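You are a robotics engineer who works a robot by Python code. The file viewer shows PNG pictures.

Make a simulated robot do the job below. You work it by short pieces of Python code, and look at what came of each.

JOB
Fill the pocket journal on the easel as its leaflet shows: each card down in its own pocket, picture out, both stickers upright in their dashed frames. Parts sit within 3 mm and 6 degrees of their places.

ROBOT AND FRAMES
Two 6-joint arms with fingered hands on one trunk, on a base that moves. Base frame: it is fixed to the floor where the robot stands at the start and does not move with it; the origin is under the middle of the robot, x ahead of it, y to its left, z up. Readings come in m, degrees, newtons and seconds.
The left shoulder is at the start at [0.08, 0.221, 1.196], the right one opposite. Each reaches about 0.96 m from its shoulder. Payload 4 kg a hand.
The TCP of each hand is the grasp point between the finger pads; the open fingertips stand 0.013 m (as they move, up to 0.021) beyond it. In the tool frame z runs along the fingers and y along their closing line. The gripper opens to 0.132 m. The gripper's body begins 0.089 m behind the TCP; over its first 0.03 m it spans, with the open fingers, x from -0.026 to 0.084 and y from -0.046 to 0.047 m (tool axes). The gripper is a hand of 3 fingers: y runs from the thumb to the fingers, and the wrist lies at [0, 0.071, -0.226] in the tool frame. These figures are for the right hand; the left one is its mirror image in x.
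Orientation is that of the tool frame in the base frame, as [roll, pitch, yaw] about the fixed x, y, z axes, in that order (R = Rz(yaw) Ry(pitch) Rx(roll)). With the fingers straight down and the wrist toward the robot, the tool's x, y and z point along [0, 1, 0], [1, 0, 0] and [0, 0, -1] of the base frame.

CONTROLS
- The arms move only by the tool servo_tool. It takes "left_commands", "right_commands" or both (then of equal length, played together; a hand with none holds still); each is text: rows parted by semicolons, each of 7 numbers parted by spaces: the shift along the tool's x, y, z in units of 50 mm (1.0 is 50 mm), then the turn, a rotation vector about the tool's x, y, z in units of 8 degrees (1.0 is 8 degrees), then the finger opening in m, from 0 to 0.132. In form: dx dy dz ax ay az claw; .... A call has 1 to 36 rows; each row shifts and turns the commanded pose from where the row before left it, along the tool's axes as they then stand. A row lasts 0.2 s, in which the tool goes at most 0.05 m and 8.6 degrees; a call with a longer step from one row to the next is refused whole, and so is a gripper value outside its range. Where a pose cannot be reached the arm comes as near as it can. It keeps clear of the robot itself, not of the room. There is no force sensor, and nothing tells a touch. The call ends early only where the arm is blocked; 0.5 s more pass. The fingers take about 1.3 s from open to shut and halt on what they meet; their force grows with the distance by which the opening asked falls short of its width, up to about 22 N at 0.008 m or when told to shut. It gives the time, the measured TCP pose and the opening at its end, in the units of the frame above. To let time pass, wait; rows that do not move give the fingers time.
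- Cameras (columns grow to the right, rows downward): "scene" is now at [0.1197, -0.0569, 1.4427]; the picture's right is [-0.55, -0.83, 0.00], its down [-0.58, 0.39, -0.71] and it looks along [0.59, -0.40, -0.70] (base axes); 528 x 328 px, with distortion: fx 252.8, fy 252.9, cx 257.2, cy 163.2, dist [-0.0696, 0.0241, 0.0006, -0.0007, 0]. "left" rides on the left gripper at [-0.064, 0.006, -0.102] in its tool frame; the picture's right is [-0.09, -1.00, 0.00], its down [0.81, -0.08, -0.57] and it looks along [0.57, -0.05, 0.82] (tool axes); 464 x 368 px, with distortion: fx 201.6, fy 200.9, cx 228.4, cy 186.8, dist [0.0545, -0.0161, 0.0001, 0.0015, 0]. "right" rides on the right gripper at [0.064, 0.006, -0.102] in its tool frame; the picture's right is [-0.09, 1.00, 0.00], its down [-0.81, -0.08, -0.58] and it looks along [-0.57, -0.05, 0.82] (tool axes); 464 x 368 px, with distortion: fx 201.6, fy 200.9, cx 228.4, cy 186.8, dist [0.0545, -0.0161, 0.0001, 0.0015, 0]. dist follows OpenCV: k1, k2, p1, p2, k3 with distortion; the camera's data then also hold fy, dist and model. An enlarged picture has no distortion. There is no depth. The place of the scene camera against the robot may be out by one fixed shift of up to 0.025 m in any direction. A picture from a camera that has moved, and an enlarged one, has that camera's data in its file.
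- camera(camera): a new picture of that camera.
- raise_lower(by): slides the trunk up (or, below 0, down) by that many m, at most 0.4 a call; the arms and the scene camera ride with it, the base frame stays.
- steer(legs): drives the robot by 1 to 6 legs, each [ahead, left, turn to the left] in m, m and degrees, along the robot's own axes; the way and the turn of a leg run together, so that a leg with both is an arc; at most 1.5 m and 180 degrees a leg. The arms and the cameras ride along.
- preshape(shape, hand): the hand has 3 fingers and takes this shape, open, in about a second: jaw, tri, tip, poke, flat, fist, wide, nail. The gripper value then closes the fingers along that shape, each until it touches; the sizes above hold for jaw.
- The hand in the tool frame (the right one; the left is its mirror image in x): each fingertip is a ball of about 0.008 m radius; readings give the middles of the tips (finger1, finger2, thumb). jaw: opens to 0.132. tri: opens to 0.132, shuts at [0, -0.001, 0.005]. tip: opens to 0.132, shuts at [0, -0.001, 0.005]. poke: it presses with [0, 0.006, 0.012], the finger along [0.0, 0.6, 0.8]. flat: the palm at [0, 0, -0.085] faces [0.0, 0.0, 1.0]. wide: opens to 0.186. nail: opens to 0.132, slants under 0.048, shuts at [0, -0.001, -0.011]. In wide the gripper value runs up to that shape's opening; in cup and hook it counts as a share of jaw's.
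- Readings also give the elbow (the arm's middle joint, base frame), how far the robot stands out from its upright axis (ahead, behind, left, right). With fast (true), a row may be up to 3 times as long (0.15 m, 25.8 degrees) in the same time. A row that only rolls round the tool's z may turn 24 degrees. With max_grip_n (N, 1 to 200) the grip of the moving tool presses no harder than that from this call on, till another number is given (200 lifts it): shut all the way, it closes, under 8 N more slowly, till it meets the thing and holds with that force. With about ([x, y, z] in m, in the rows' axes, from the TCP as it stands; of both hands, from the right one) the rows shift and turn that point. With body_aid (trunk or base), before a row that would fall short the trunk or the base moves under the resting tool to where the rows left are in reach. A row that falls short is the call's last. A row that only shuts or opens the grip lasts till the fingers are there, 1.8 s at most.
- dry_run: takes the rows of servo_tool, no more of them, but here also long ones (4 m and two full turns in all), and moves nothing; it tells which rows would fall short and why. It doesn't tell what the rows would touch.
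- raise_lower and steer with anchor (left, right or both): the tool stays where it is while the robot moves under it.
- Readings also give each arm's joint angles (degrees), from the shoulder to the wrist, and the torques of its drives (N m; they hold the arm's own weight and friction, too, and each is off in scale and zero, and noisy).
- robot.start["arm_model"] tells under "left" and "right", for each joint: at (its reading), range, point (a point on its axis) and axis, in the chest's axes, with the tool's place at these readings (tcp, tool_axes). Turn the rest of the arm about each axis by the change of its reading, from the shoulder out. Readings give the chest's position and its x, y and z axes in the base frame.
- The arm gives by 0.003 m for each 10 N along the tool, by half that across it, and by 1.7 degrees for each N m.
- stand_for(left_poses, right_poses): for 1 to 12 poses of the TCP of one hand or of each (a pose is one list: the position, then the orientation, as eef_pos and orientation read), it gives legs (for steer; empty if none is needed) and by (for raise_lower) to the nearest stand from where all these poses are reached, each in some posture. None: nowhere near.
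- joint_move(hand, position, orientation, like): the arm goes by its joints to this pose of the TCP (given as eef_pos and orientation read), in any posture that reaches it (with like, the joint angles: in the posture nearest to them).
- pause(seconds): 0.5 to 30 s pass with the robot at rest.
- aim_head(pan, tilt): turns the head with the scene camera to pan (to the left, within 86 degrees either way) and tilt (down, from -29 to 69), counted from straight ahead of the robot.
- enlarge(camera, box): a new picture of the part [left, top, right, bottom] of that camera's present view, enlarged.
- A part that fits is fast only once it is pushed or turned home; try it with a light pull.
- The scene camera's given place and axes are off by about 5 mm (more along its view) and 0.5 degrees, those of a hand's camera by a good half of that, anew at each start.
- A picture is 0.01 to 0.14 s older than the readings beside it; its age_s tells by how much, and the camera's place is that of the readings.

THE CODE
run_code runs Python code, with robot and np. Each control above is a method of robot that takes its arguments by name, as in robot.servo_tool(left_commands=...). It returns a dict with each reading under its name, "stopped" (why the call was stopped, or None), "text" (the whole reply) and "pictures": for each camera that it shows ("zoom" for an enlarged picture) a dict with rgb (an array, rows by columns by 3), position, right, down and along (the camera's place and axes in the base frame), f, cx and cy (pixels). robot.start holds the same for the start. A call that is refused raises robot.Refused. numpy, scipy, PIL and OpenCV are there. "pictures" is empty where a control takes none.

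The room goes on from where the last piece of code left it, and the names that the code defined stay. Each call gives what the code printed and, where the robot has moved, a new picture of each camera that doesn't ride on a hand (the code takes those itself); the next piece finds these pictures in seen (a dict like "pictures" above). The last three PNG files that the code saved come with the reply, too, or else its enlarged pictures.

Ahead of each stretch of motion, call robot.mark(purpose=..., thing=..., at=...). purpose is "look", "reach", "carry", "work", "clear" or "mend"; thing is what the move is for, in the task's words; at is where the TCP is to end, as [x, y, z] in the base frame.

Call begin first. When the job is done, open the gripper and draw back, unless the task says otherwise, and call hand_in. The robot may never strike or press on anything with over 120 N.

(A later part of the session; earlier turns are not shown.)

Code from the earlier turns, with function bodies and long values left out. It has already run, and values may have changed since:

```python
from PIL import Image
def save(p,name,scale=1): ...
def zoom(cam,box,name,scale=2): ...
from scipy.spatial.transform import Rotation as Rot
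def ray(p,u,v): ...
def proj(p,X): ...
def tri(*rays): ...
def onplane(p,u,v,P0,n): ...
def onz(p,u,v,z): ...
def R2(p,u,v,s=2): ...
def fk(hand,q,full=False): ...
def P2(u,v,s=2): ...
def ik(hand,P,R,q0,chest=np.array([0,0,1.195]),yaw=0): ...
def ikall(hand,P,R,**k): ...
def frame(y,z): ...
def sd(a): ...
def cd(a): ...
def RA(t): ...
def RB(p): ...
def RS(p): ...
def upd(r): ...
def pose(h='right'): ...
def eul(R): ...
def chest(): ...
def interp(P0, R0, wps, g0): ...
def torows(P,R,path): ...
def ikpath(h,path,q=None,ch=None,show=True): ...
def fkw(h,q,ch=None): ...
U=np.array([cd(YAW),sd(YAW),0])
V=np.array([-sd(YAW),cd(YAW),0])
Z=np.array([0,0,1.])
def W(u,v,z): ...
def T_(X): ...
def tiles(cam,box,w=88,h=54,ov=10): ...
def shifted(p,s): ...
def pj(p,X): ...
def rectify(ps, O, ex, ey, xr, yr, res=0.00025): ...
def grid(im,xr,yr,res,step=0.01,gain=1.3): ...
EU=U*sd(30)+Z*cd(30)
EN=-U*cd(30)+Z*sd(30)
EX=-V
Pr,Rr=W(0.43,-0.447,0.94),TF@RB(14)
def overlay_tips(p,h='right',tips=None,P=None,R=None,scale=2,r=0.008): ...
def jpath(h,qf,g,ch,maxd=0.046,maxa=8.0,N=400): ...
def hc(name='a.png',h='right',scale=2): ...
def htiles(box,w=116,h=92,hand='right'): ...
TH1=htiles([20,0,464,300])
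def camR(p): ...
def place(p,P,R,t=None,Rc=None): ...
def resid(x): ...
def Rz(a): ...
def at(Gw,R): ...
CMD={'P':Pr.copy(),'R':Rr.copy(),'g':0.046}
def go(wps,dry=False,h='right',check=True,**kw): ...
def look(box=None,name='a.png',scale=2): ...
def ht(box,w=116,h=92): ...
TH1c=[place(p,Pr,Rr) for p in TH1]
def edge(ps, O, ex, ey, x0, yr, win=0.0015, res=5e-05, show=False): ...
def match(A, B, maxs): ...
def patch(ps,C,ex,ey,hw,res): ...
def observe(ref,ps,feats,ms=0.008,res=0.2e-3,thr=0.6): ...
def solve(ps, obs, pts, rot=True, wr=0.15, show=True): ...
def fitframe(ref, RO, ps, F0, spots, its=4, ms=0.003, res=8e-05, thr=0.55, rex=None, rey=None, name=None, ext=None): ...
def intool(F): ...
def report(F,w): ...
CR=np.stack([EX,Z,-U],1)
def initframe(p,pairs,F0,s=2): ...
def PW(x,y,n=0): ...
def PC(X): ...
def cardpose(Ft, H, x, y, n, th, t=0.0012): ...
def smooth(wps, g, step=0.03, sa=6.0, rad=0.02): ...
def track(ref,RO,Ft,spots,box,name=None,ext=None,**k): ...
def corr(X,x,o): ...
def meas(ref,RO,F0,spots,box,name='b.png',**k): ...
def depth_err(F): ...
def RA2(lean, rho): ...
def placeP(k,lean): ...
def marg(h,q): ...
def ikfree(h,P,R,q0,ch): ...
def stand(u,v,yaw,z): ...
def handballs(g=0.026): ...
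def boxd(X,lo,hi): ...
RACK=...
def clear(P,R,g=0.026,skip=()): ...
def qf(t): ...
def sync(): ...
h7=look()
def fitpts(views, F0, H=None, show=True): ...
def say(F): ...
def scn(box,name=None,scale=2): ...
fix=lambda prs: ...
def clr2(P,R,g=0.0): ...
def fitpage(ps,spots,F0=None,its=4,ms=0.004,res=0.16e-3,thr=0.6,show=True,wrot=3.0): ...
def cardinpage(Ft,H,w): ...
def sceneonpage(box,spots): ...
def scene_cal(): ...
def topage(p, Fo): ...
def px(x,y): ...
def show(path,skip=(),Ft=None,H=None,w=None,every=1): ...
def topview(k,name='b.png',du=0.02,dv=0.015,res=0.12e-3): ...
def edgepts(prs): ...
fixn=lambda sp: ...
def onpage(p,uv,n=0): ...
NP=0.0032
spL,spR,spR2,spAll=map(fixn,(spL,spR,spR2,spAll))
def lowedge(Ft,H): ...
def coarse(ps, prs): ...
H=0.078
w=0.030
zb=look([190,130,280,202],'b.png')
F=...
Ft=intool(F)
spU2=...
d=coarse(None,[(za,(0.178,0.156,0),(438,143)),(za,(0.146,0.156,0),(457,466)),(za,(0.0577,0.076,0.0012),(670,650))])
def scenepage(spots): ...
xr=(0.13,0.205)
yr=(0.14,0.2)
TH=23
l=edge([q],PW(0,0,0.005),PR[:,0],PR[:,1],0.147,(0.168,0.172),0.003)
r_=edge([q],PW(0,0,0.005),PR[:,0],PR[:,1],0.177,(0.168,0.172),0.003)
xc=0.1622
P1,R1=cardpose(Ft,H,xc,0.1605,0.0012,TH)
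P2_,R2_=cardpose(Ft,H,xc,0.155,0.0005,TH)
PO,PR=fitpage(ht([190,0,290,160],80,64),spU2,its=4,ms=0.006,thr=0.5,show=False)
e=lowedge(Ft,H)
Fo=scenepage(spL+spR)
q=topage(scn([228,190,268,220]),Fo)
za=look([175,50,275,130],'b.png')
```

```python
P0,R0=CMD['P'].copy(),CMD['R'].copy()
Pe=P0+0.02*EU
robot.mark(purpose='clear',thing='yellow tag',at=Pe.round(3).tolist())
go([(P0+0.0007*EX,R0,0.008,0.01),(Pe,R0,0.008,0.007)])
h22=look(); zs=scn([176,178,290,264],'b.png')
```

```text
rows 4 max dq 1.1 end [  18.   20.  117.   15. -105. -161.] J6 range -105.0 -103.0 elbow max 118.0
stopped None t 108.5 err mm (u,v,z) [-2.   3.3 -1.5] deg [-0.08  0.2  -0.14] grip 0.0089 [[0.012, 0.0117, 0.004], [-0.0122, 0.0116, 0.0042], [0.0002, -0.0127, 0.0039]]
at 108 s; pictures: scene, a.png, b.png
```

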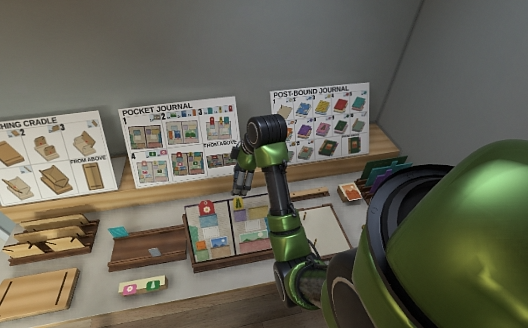

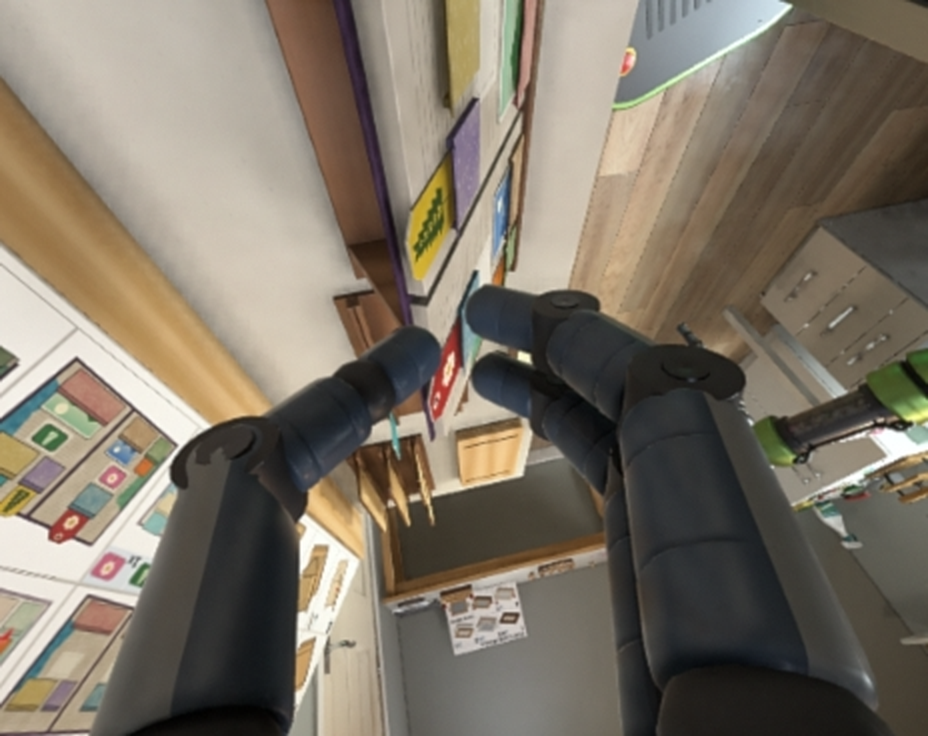

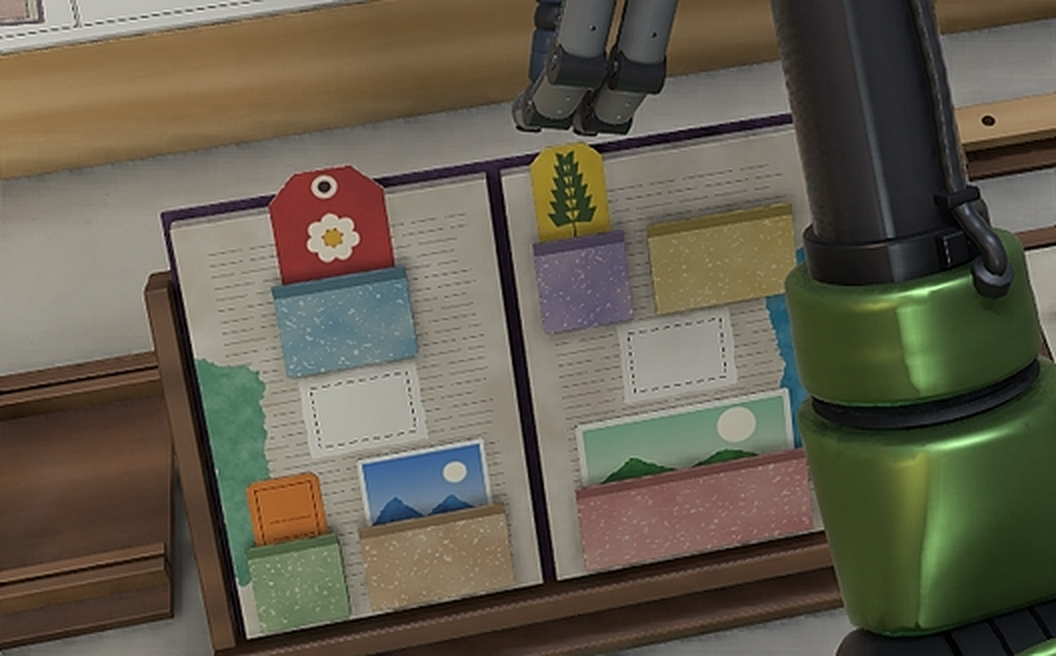

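```python
RACK.pop('yel'); sync()
Rp=RA2(0,27); Gp=W(0.6195,-0.250,0.8925); Pg=at(Gp,Rp); Ppre=Pg-Rp[:,2]*0.047
print(ik('right',Pg,Rp,[-25,40,0,55,-20,-55,-120],**chest()),ik('right',placeP('teal',12),RA2(12,27),[20,20,0,115,15,-105,-160],**chest()))
P0,R0=CMD['P'].copy(),CMD['R'].copy()
path=smooth([(W(0.555,-0.45,1.10),RA2(6,22)),(W(0.61,-0.30,0.98),Rp),(Ppre,Rp)],0.022,step=0.046,rad=0.07)
show(path); print(clear(Pg,Rp,0.016,skip=('teal',)))
if min(clear(*p)[1] for p in path)>8:
    robot.mark(purpose='reach',thing='teal card',at=Pg.round(3).tolist())
    go(path); sync(); T18=topview('teal'); z=look([190,85,270,180],'a.png')
```

```text
(array([ -22.7046,   44.4044,    0.    ,   37.4651,  -19.5575,  -37.9079,
       -114.5117]), np.float64(2.6123239995715755e-10)) (array([  29.1862,   17.315 ,    0.    ,  115.5639,   24.4875, -103.0154,
       -162.6336]), np.float64(1.3395376661440782e-10))
[ 0.554 -0.657  1.087] ('page', 38.4, 0)  [  14.   20.  117.   13. -104. -159.]
[ 0.554 -0.627  1.089] ('page', 40.4, 0)  [  10.   20.  117.   11. -103. -156.]
[ 0.554 -0.592  1.091] ('page', 42.7, 0)  [   6.   21.  116.    8. -101. -152.]
[ 0.554 -0.552  1.094] ('page', 45.4, 0)  [   1.   22.  114.    4. -100. -149.]
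[ 0.555 -0.508  1.096] ('page', 48.3, 0)  [  -4.   24.  112.    1.  -98. -145.]
[ 0.556 -0.464  1.097] ('page', 59.7, 8)  [  -9.   26.  108.   -3.  -95. -141.]
[ 0.564 -0.425  1.08 ] ('page', 73.5, 8)  [ -13.   27.  102.   -5.  -89. -138.]
[ 0.577 -0.391  1.053] ('page', 68.7, 16)  [ -15.   28.   95.   -6.  -81. -135.]
[ 0.589 -0.358  1.026] ('page', 55.7, 16)  [ -17.   29.   87.   -8.  -73. -132.]
[ 0.6   -0.328  1.002] ('shelf', 61.2, 2)  [ -19.   31.   79.  -10.  -66. -129.]
[ 0.609 -0.303  0.979] ('shelf', 53.1, 2)  [ -20.   34.   70.  -11.  -59. -126.]
[ 0.615 -0.285  0.957] ('teal', 44.5, 8)  [ -21.   36.   62.  -13.  -53. -124.]
[ 0.619 -0.273  0.938] ('teal', 23.9, 8)  [ -21.   39.   55.  -15.  -49. -121.]
('shelf', 44.1, 2)
rows 13 max dq 8.5 end [ -21.   39.   55.  -15.  -49. -121.] J6 range -104.0 -49.0 elbow max 117.0
stopped None t 112.3 err mm (u,v,z) [ 2.2 -0.8  1.4] deg [0.1  0.18 0.09] grip 0.0229 [[0.0121, 0.0185, 0.0052], [-0.0122, 0.0194, 0.0042], [0.0002, -0.0203, 0.0031]]
at 112 s; pictures: scene, b.png, a.png
```

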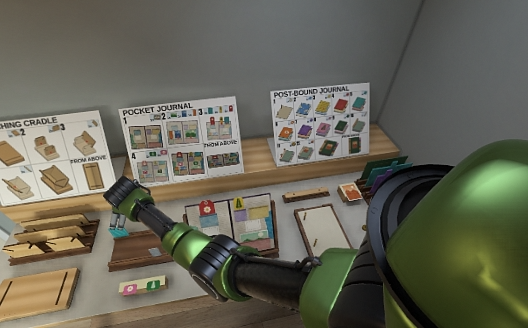

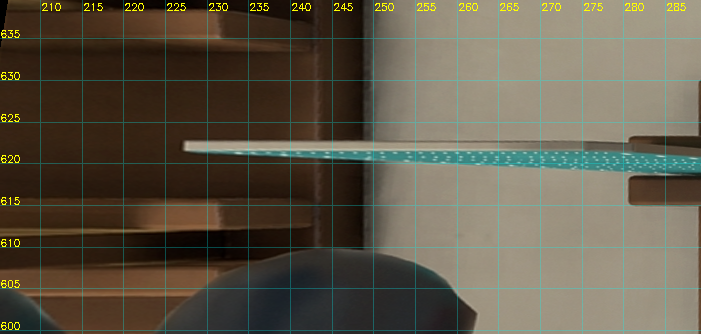

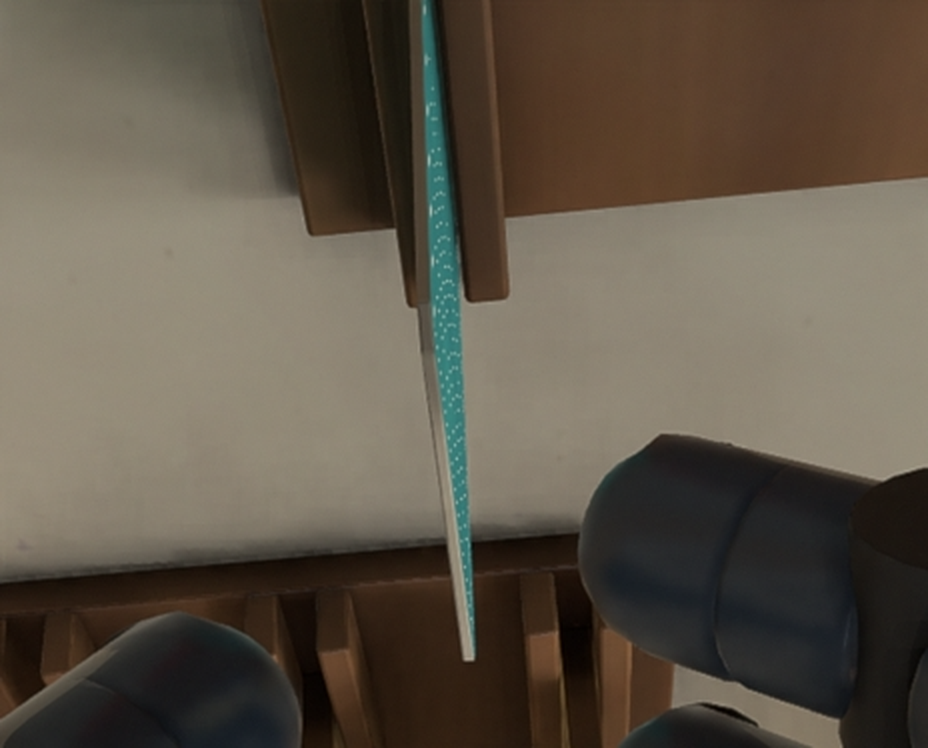

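```python
Gp=W(0.6216,-0.2514,0.8912); Pg=at(Gp,Rp)
go([(Pg-Rp[:,2]*0.024,Rp,0.016,0.03),(Pg,Rp,0.016,0.012),(Pg,Rp,0.0,0.01)],max_grip_n=6)
robot.mark(purpose='carry',thing='teal card',at=placeP('teal',10).round(3).tolist())
go([(Pg+Z*0.008,Rp,0.0,0.01),(Pg+Z*0.04-V*0.003,Rp,0.0,0.017)]); sync()
za=look([175,35,275,115],'a.png'); zb=look([180,110,290,215],'b.png')
```

```text
rows 4 max dq 9.2 end [ -22.   44.   37.  -19.  -38. -115.] J6 range -44.0 -38.0 elbow max 47.0
stopped None t 114.6 err mm (u,v,z) [-1.5  3.  -0.3] deg [-0.2  -0.18  0.11] grip 0.0 [[0.0119, 0.0073, 0.005], [-0.0125, 0.0068, 0.005], [0.0007, -0.0074, 0.0043]]
rows 3 max dq 4.9 end [ -22.   42.   49.  -16.  -46. -119.] J6 range -46.0 -39.0 elbow max 49.0
stopped None t 115.6 err mm (u,v,z) [-3.4 -0.9 -2.1] deg [-0.2  -0.36 -0.08] grip 0.0 [[0.0119, 0.0073, 0.005], [-0.0125, 0.0068, 0.005], [0.0007, -0.0074, 0.0043]]
at 116 s; pictures: scene, a.png, b.png
```

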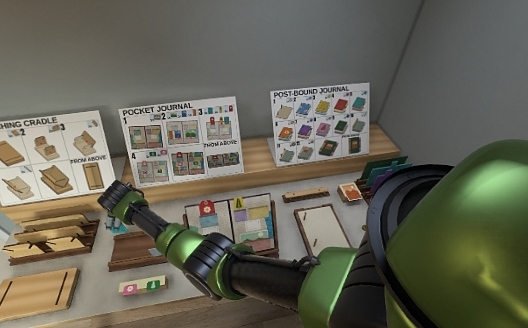

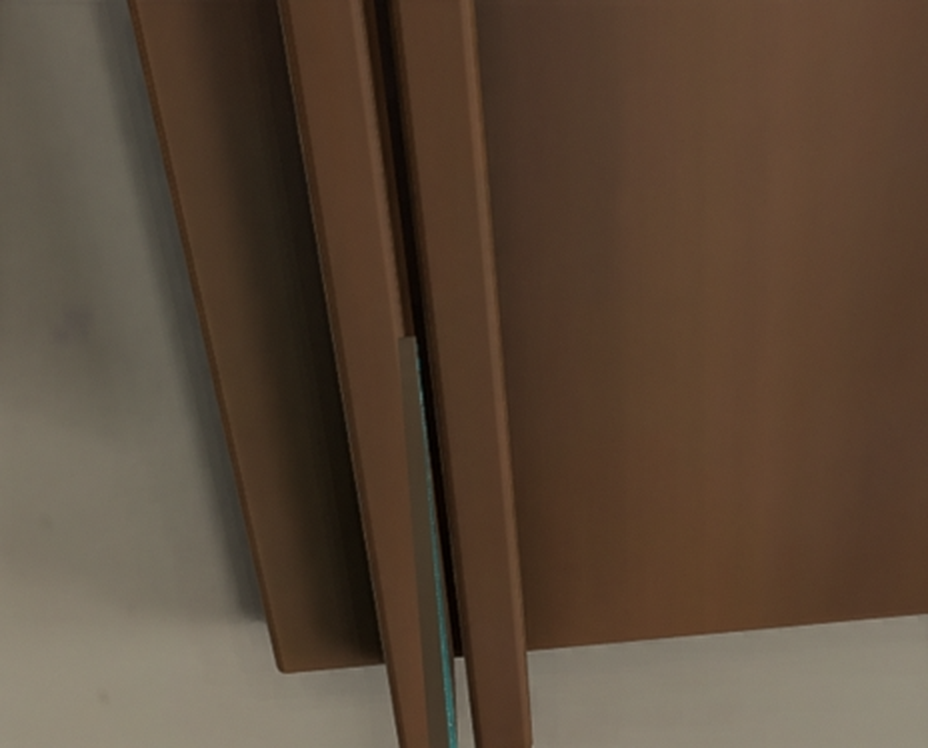

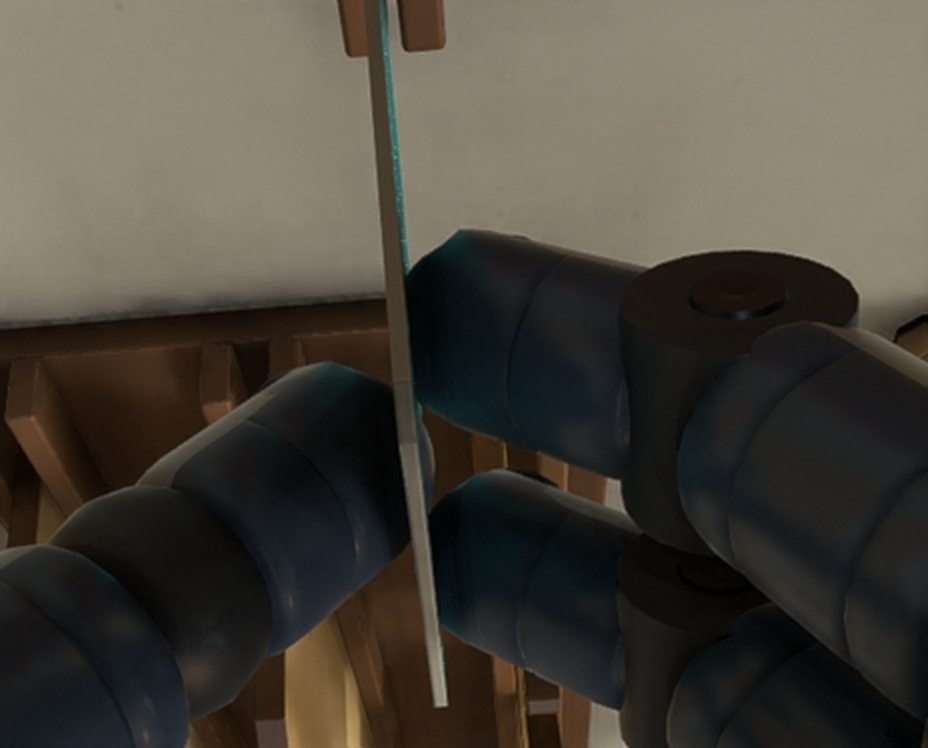

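```python
H=0.074;w=0.054
F,_=fitpts([(za,edgepts([((w/2,-H+0.003),(415,336),(399,338))]),False),(zb,edgepts([((w/2,-0.003),(411,381),(393,383)),((0.024,0),(416,442),(398,444)),((-0.024,0),(447,706),(436,707))]),False)],(W(0.62,-0.254,0.942),CR),H)
Ft=intool(F); TH=23
Pa,Ra=cardpose(Ft,H,0.221,0.171,0.0065,TH)
P0,R0=CMD['P'].copy(),CMD['R'].copy()
Rm=Rot.from_matrix([R0,Ra]).mean().as_matrix()
path=smooth([(W(0.60,-0.30,1.0),R0),(Pa+0.03*EN+0.30*V,Rm),(Pa+0.018*EN+0.04*V,Ra),(Pa,Ra)],0.0,step=0.044,rad=0.07)
show(path,skip=('teal',),Ft=Ft,H=H,w=w)
```

```text
res [0.9 0.8 0.8 1.1 1.2 0.9 0.9 0.9] scene shift [0. 0. 0.] H 74.0
top [ 0.6168 -0.2561  0.9428] lean back -1.9 roll left 0.7 yaw -1.3
f1 ball centre in card axes (right,up,out) mm [ 10.1 -19.3   6.8]
f2 ball centre in card axes (right,up,out) mm [-11.5  -8.    6.4]
th ball centre in card axes (right,up,out) mm [  0.2 -13.9  -7.9]
[ 0.613 -0.268  0.95 ] ('shelf', 53.4, 2) card: gray 118 [ -22.   38.   58.  -15.  -51. -121.]
[ 0.608 -0.282  0.971] ('shelf', 58.9, 2) card: gray 107 [ -22.   36.   65.  -14.  -56. -124.]
[ 0.6   -0.298  0.993] ('shelf', 66.5, 2) card: gray 97 [ -21.   33.   73.  -12.  -61. -126.]
[ 0.589 -0.321  1.013] ('page', 70.2, 16) card: gray 90 [ -20.   30.   82.  -10.  -67. -128.]
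[ 0.574 -0.349  1.032] ('page', 57.6, 16) card: gray 90 [ -18.   27.   90.   -8.  -73. -130.]
[ 0.558 -0.378  1.051] ('page', 61.5, 16) card: gray 99 [ -17.   25.   98.   -6.  -78. -132.]
[ 0.541 -0.409  1.071] ('page', 81.6, 16) card: page 70 [ -15.   22.  106.   -4.  -84. -134.]
[ 0.528 -0.443  1.088] ('page', 72.4, 8) card: page 45 [ -12.   20.  113.   -2.  -90. -137.]
[ 0.524 -0.482  1.093] ('page', 57.0, 0) card: page 32 [  -7.   18.  117.    2.  -93. -139.]
[ 0.526 -0.524  1.092] ('page', 50.4, 0) card: lips 26 [  -2.   16.  120.    6.  -95. -143.]
[ 0.528 -0.565  1.091] ('page', 48.8, 0) card: lips 24 [   4.   15.  122.   10.  -96. -147.]
[ 0.529 -0.603  1.09 ] ('page', 47.5, 0) card: lips 23 [  10.   14.  123.   14.  -98. -150.]
[ 0.531 -0.64   1.089] ('page', 46.1, 0) card: lips 22 [  15.   14.  124.   18. -100. -153.]
[ 0.532 -0.673  1.088] ('page', 44.9, 0) card: lips 21 [  20.   14.  124.   21. -101. -156.]
[ 0.536 -0.701  1.086] ('page', 41.6, 0) card: lips 17 [  24.   14.  122.   23. -102. -159.]
[ 0.542 -0.725  1.083] ('page', 36.7, 0) card: lips 12 [  28.   15.  121.   25. -102. -162.]
[ 0.549 -0.744  1.079] ('page', 31.3, 0) card: lips 8 [  30.   16.  119.   27. -102. -164.]
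at 116 s; pictures: none, as the robot has not moved
```

```python
robot.mark(purpose='carry',thing='teal card',at=Pa.round(3).tolist())
go(path); sync(); za=look([175,35,275,115],'a.png'); zb=look([180,110,290,215],'b.png'); zs=scn([200,170,290,264],'c.png')
```

```text
rows 17 max dq 8.7 end [  30.   16.  119.   27. -102. -164.] J6 range -102.0 -51.0 elbow max 124.0
stopped None t 120.2 err mm (u,v,z) [ 0.8  2.5 -0.2] deg [ 0.05  0.15 -0.02] grip 0.0 [[0.0123, 0.0078, 0.0052], [-0.0125, 0.0068, 0.005], [0.0, -0.0074, 0.0025]]
at 120 s; pictures: scene, a.png, b.png, c.png
```

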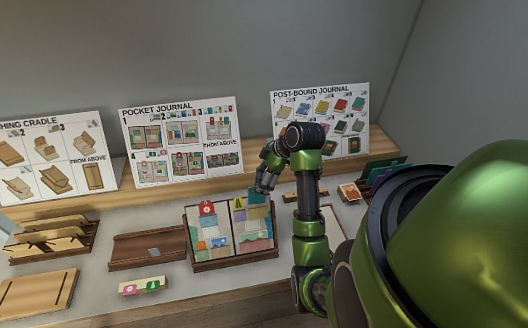

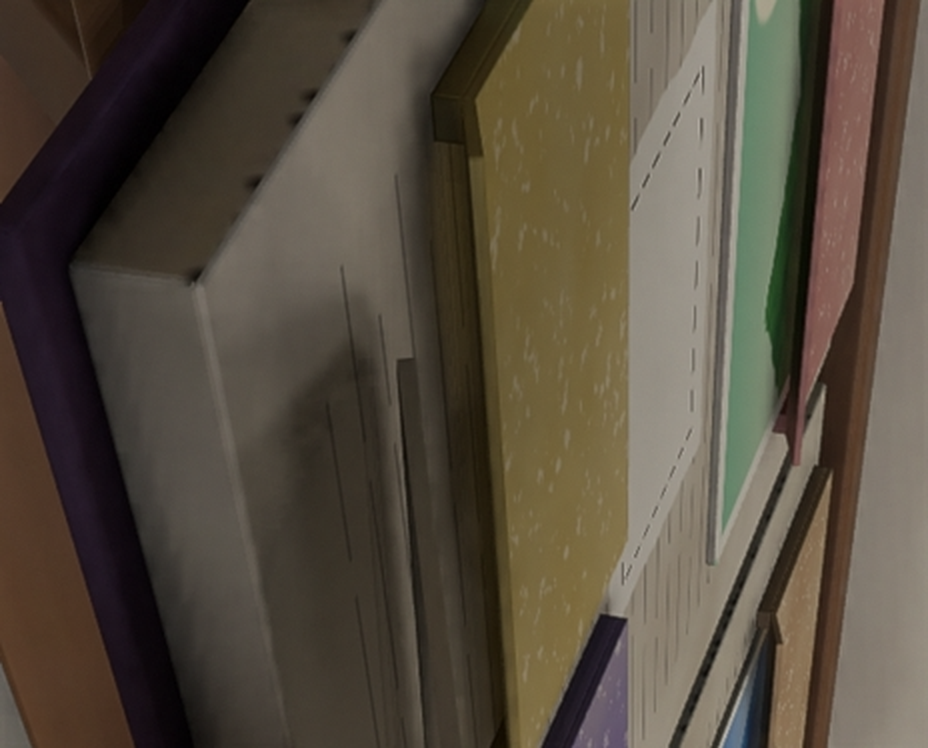

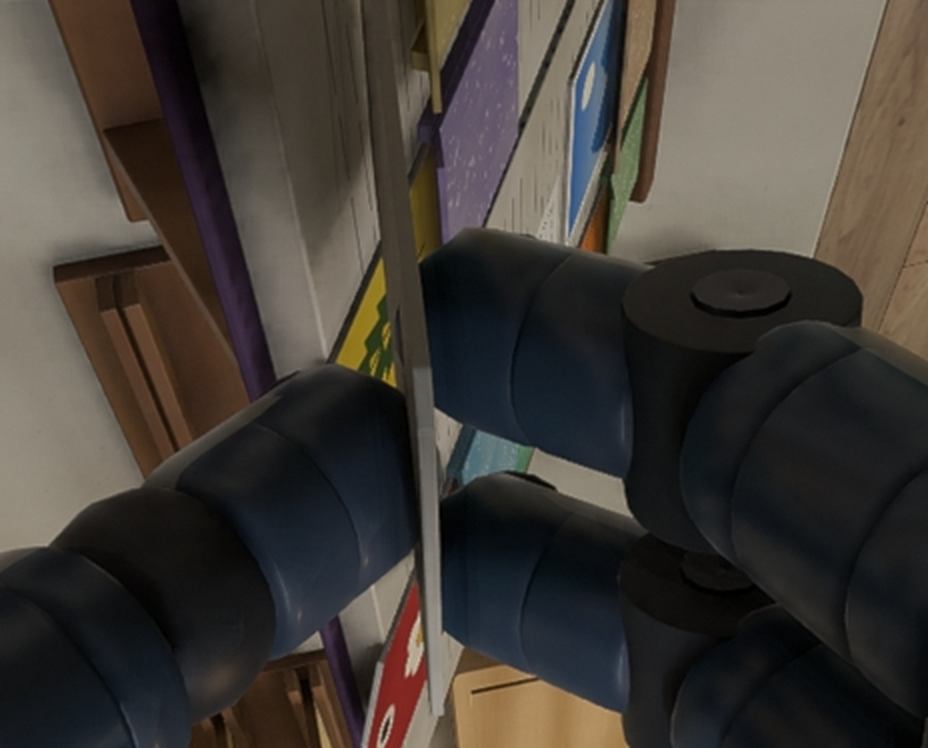

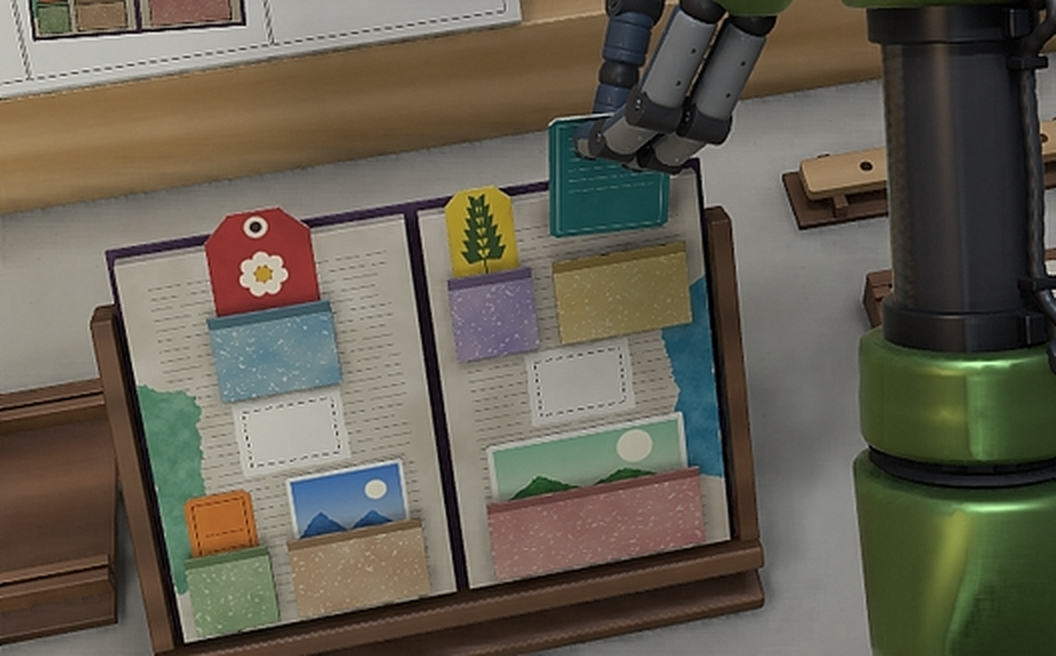

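```python
F,_=fitpts([(za,edgepts([((w/2,-H+0.003),(413,358),(397,360))]),False),(zb,edgepts([((w/2,-0.003),(431,367),(412,369)),((0.024,0),(437,428),(418,430)),((-0.024,0),(444,712),(433,714))]),False)],(CMD['P']+CMD['R']@Ft[0],CMD['R']@Ft[1]),H)
Ft=intool(F)
spU3=[(0.178,0.0845,0,0.005),(0.218,0.0845,0,0.005),(0.242,0.147,NP,0.006),(0.242,0.129,NP,0.006),(0.222,0.138,NP,0.008),(0.203,0.135,NP,0.008),(0.17,0.132,NP,0.007),(0.105,0.022,NP,0.008),(0.16,0.022,NP,0.008),(0.19,0.022,NP,0.008),(0.085,0.022,NP,0.008)]
d=coarse(None,[(za,(0.250,0.156,0),(435,141)),(za,(0.2615,0.1935,0),(203,282)),(za,(0.151,0.074,0.0012),(716,564))]); print(T_(d)*1000)
PO,PR=fitpage(ht([190,0,290,160],80,64),spU3,F0=(PO+d,PR),its=5,ms=0.008,thr=0.5); cardinpage(Ft,H,w)
Fo=scenepage(spL+spR)
q=topage(scn([240,186,280,216]),Fo); xr=(0.18,0.265);yr=(0.14,0.2)
Image.fromarray(grid(rectify([q],PW(0,0,0.006),PR[:,0],PR[:,1],xr,yr,0.08e-3),xr,yr,0.08e-3,0.005,1.6)).save('a.png')
```

```text
res [0.7 0.7 0.9 1.3 1.4 1.  1.  1. ] scene shift [0. 0. 0.] H 74.0
top [ 0.5506 -0.7402  1.0878] lean back 5.6 roll left -2.1 yaw -2.3
f1 ball centre in card axes (right,up,out) mm [ 11.1 -19.    6.8]
f2 ball centre in card axes (right,up,out) mm [-11.2  -8.2   6.5]
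th ball centre in card axes (right,up,out) mm [  0.4 -12.1  -8.2]
[-2.632   2.4346 -0.3304]
page scores [0.8, 0.87, 0.88, 0.93, 0.94, 0.92, 0.89, 0.64, 0.71, 0.82, 0.58] res [0.1  0.01 0.04 0.01 0.01 0.01 0.01 0.04 0.04 0.02 0.07] 
 origin [ 0.4597 -0.5183  0.8633] turn deg (page axes) [-0.02 -0.08 -0.03]
lower left [192.3 174.4   1.1]
lower right [246.2 171.8   2.1]
top mid [221.9 240.4  32.1]
at 120 s; pictures: a.png
```

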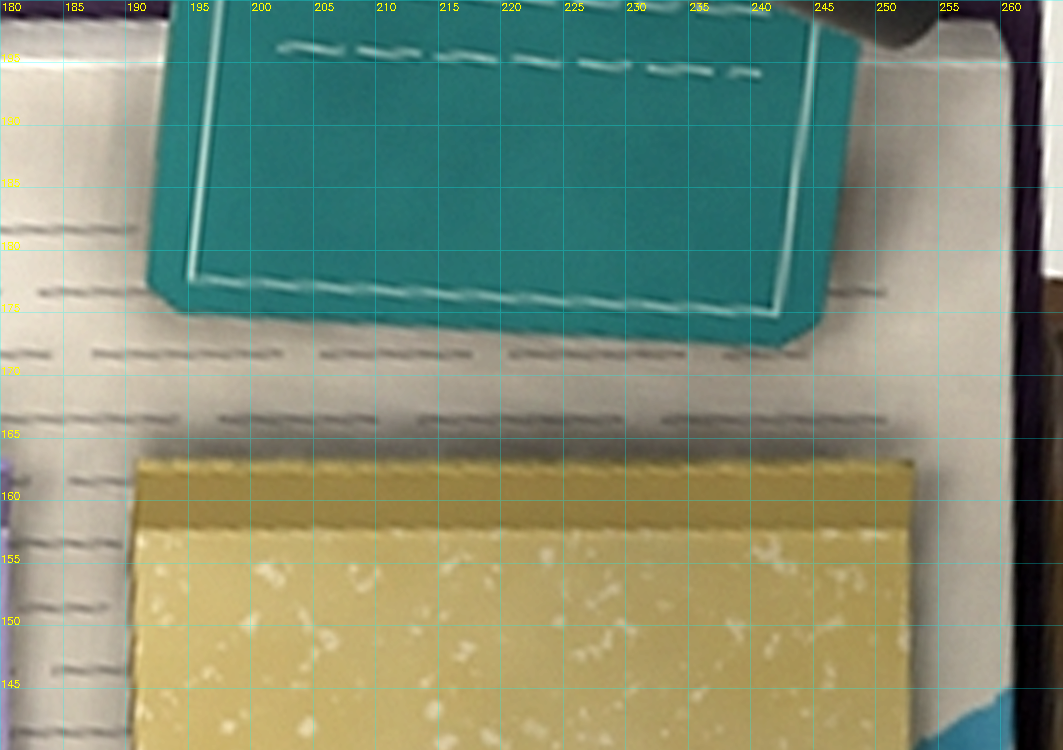

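```python
xc=0.2222; TH=23
P1,R1=cardpose(Ft,H,xc,0.165,0.0022,TH)
go([(P1,R1,0.0,0.004,1.5)])
PO,PR=fitpage(ht([190,0,290,160],80,64),spU3,its=4,ms=0.006,thr=0.5,show=False); e=lowedge(Ft,H); print(e*1000)
Fo=scenepage(spL+spR); q=topage(scn([240,186,280,216]),Fo)
l=edge([q],PW(0,0,0.005),PR[:,0],PR[:,1],0.195,(0.168,0.171),0.0025); r_=edge([q],PW(0,0,0.005),PR[:,0],PR[:,1],0.249,(0.168,0.171),0.0025); print(l,r_,(l+r_)/2)
Image.fromarray(grid(rectify([q],PW(0,0,0.005),PR[:,0],PR[:,1],xr,yr,0.08e-3),xr,yr,0.08e-3,0.005,1.6)).save('a.png')
```

```text
rows 3 max dq 1.2 end [  29.   16.  117.   25. -103. -166.] J6 range -103.0 -102.0 elbow max 118.0
stopped None t 121.4 err mm (u,v,z) [-2.1 -0.1 -1.2] deg [0.16 0.08 0.18] grip 0.0 [[0.0123, 0.0078, 0.0052], [-0.0125, 0.0068, 0.005], [0.0, -0.0074, 0.0025]]
[223.3736 163.7758   2.6619]
0.19574291546825415 0.2468625796553792 0.22130274756181667
at 121 s; pictures: scene, a.png
```

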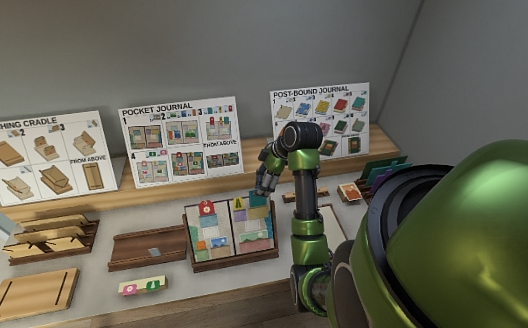

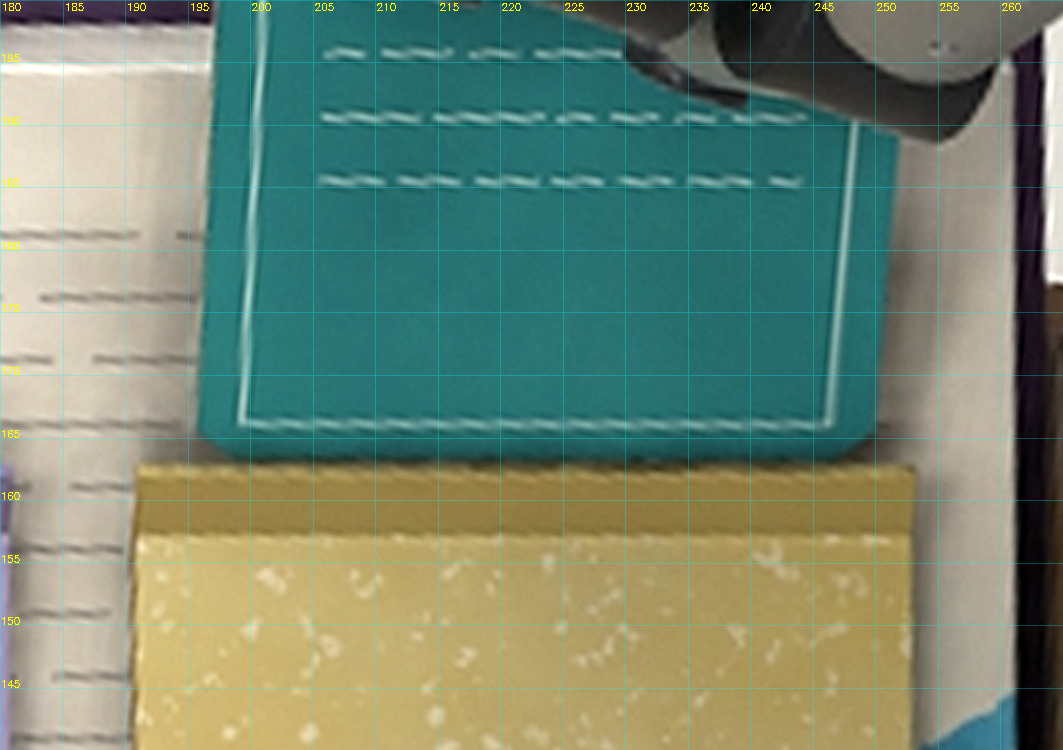

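```python
xc=0.2227
P1,R1=cardpose(Ft,H,xc,0.160,0.0011,TH); P2_,R2_=cardpose(Ft,H,xc,0.155,0.0004,TH)
go([(P1,R1,0.0,0.003),(P2_,R2_,0.0,0.003)])
PO,PR=fitpage(ht([190,0,290,160],80,64),spU3,its=4,ms=0.006,thr=0.5,show=False); e=lowedge(Ft,H); print(e*1000)
Fo=scenepage(spL+spR); q=topage(scn([240,186,280,216]),Fo)
Image.fromarray(grid(rectify([q],PW(0,0,0.005),PR[:,0],PR[:,1],xr,yr,0.08e-3),xr,yr,0.08e-3,0.005,1.6)).save('a.png')
za=look([175,25,275,105],'b.png')
```

```text
rows 4 max dq 0.8 end [  29.   15.  117.   25. -102. -166.] J6 range -103.0 -102.0 elbow max 117.0
stopped None t 122.7 err mm (u,v,z) [-1.   0.2 -1.3] deg [0.24 0.25 0.25] grip 0.0 [[0.0123, 0.0078, 0.0052], [-0.0125, 0.0068, 0.005], [0.0, -0.0074, 0.0025]]
[221.7126 155.6511   0.6792]
at 123 s; pictures: scene, a.png, b.png
```

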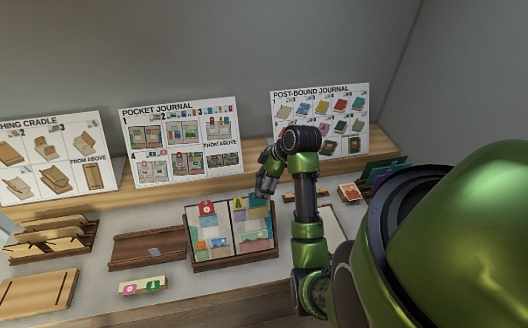

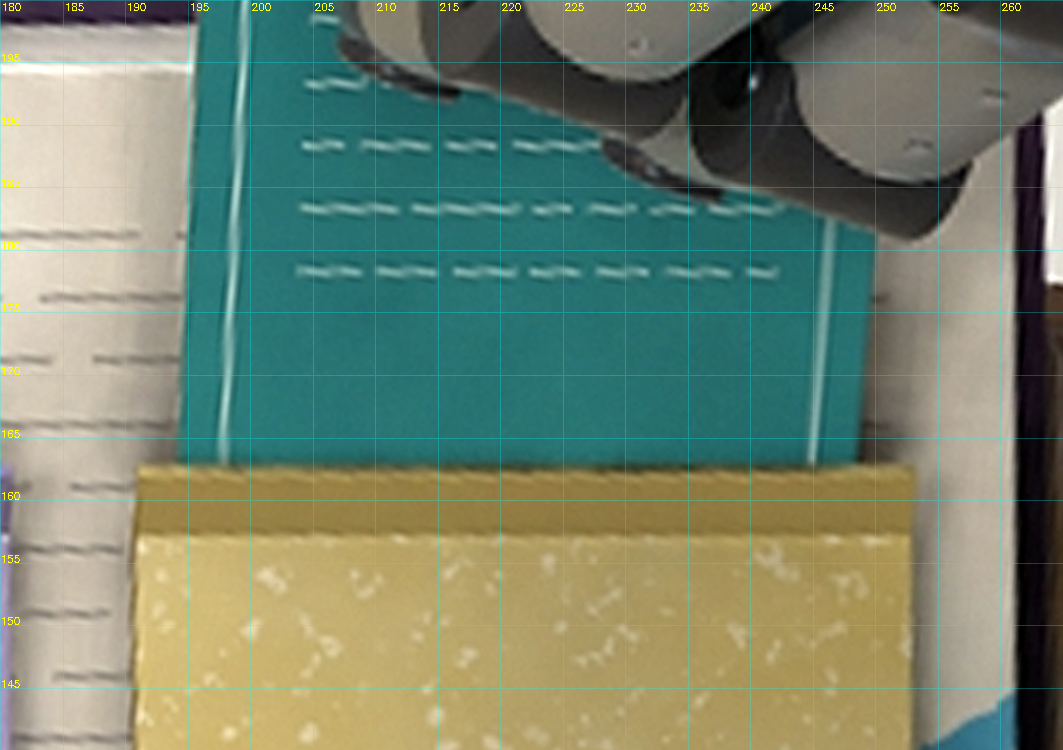

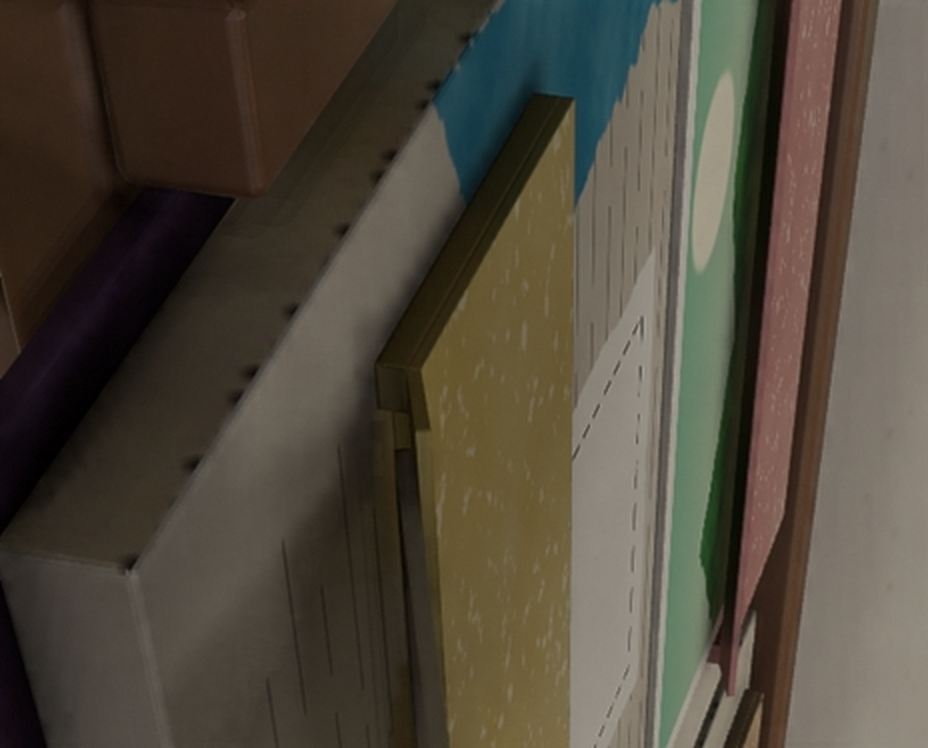

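```python
P0,R0=CMD['P'].copy(),CMD['R'].copy()
Pe=P0+0.022*EU+0.004*EN
robot.mark(purpose='clear',thing='teal card',at=Pe.round(3).tolist())
go([(P0+0.0005*EX,R0,0.008,0.01),(Pe,R0,0.008,0.008)])
def journal(name='a.png',n=0.0012):
    Fo=scenepage(spL+spR); T=[topage(scn([x,y,x+60,y+38]),Fo) for x in (178,226) for y in (188,212,236)]
    xr=(-0.02,0.28);yr=(-0.01,0.225)
    Image.fromarray(grid(rectify(T,PW(0,0,n),PR[:,0],PR[:,1],xr,yr,0.25e-3),xr,yr,0.25e-3,0.01,1.3)).save(name); return T
_=journal()
```

```text
rows 4 max dq 1.0 end [  29.   18.  117.   25. -104. -165.] J6 range -104.0 -102.0 elbow max 117.0
stopped None t 124.6 err mm (u,v,z) [-3.3  0.3 -1. ] deg [0.24 0.25 0.25] grip 0.0081 [[0.0119, 0.0125, 0.0048], [-0.0117, 0.0121, 0.0052], [-0.0001, -0.0132, 0.0048]]
at 125 s; pictures: scene, a.png
```

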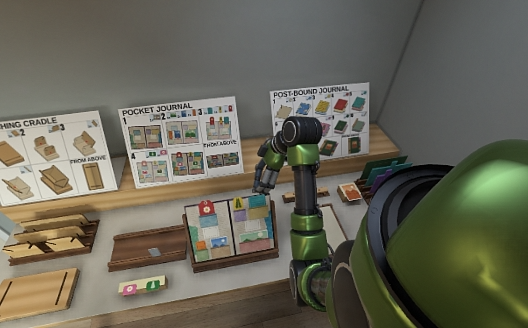

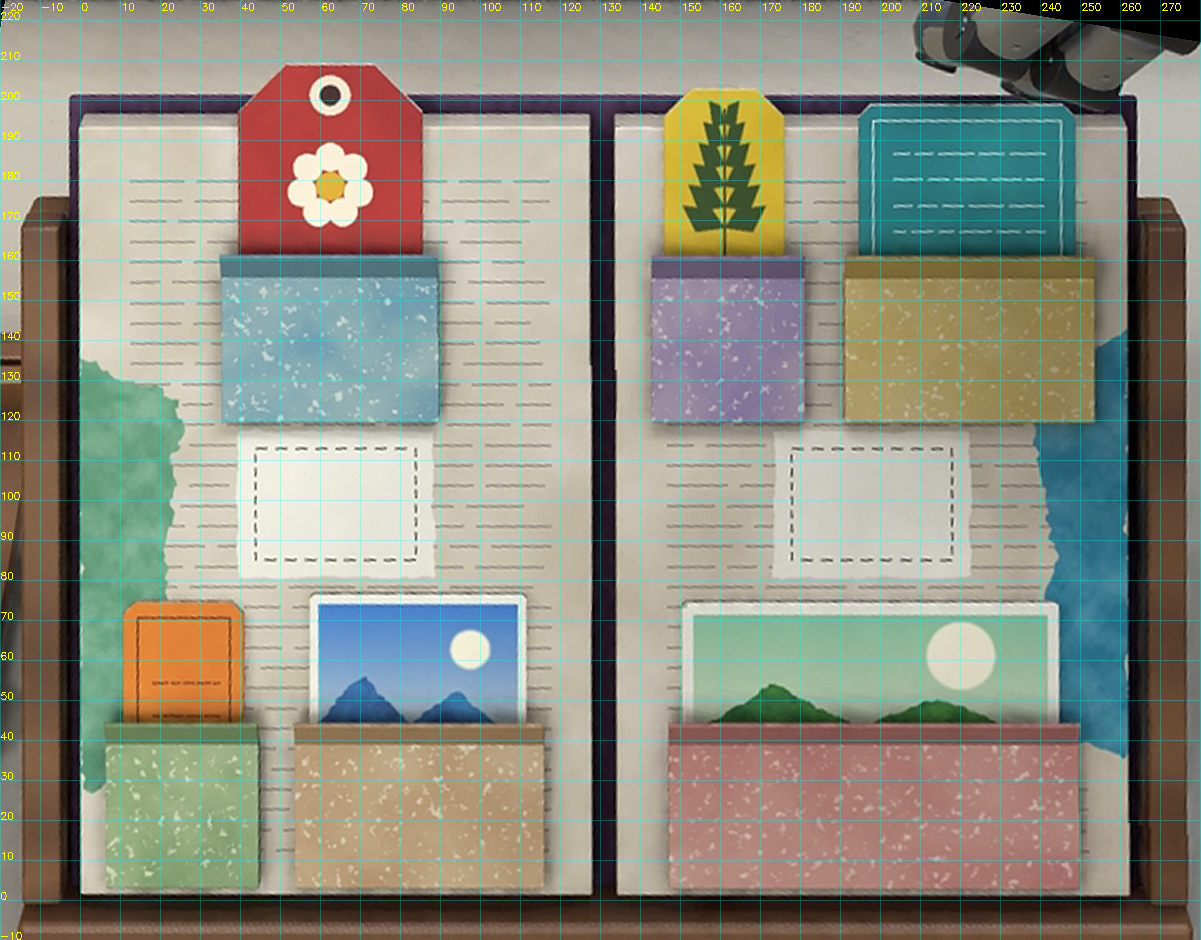

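```python
xr=(0.385,0.41);yr=(0.39,0.412)
Image.fromarray(np.hstack([grid(rectify(T,W(0,0,0.863),EX,U,xr,yr,0.04e-3),xr,yr,0.04e-3,0.002,1.2) for T in ([place(p,Pr,Rr) for p in TH1],)])).save('a.png')
print(T_(TH1c[0]['position']))
sync(); p=look(None,None); uv=proj(p,[W(0.412,-0.383,0.863),W(0.412,-0.313,0.863)]); print(uv)
zs=scn([115,272,172,302],'b.png')
save(zc0 if 'zc0' in globals() else h7,'c.png',2)
```

```text
[ 0.3481 -0.453   1.0266]
[[264.1177 170.6956]
 [261.1305 183.6039]]
at 125 s; pictures: a.png, b.png, c.png
```

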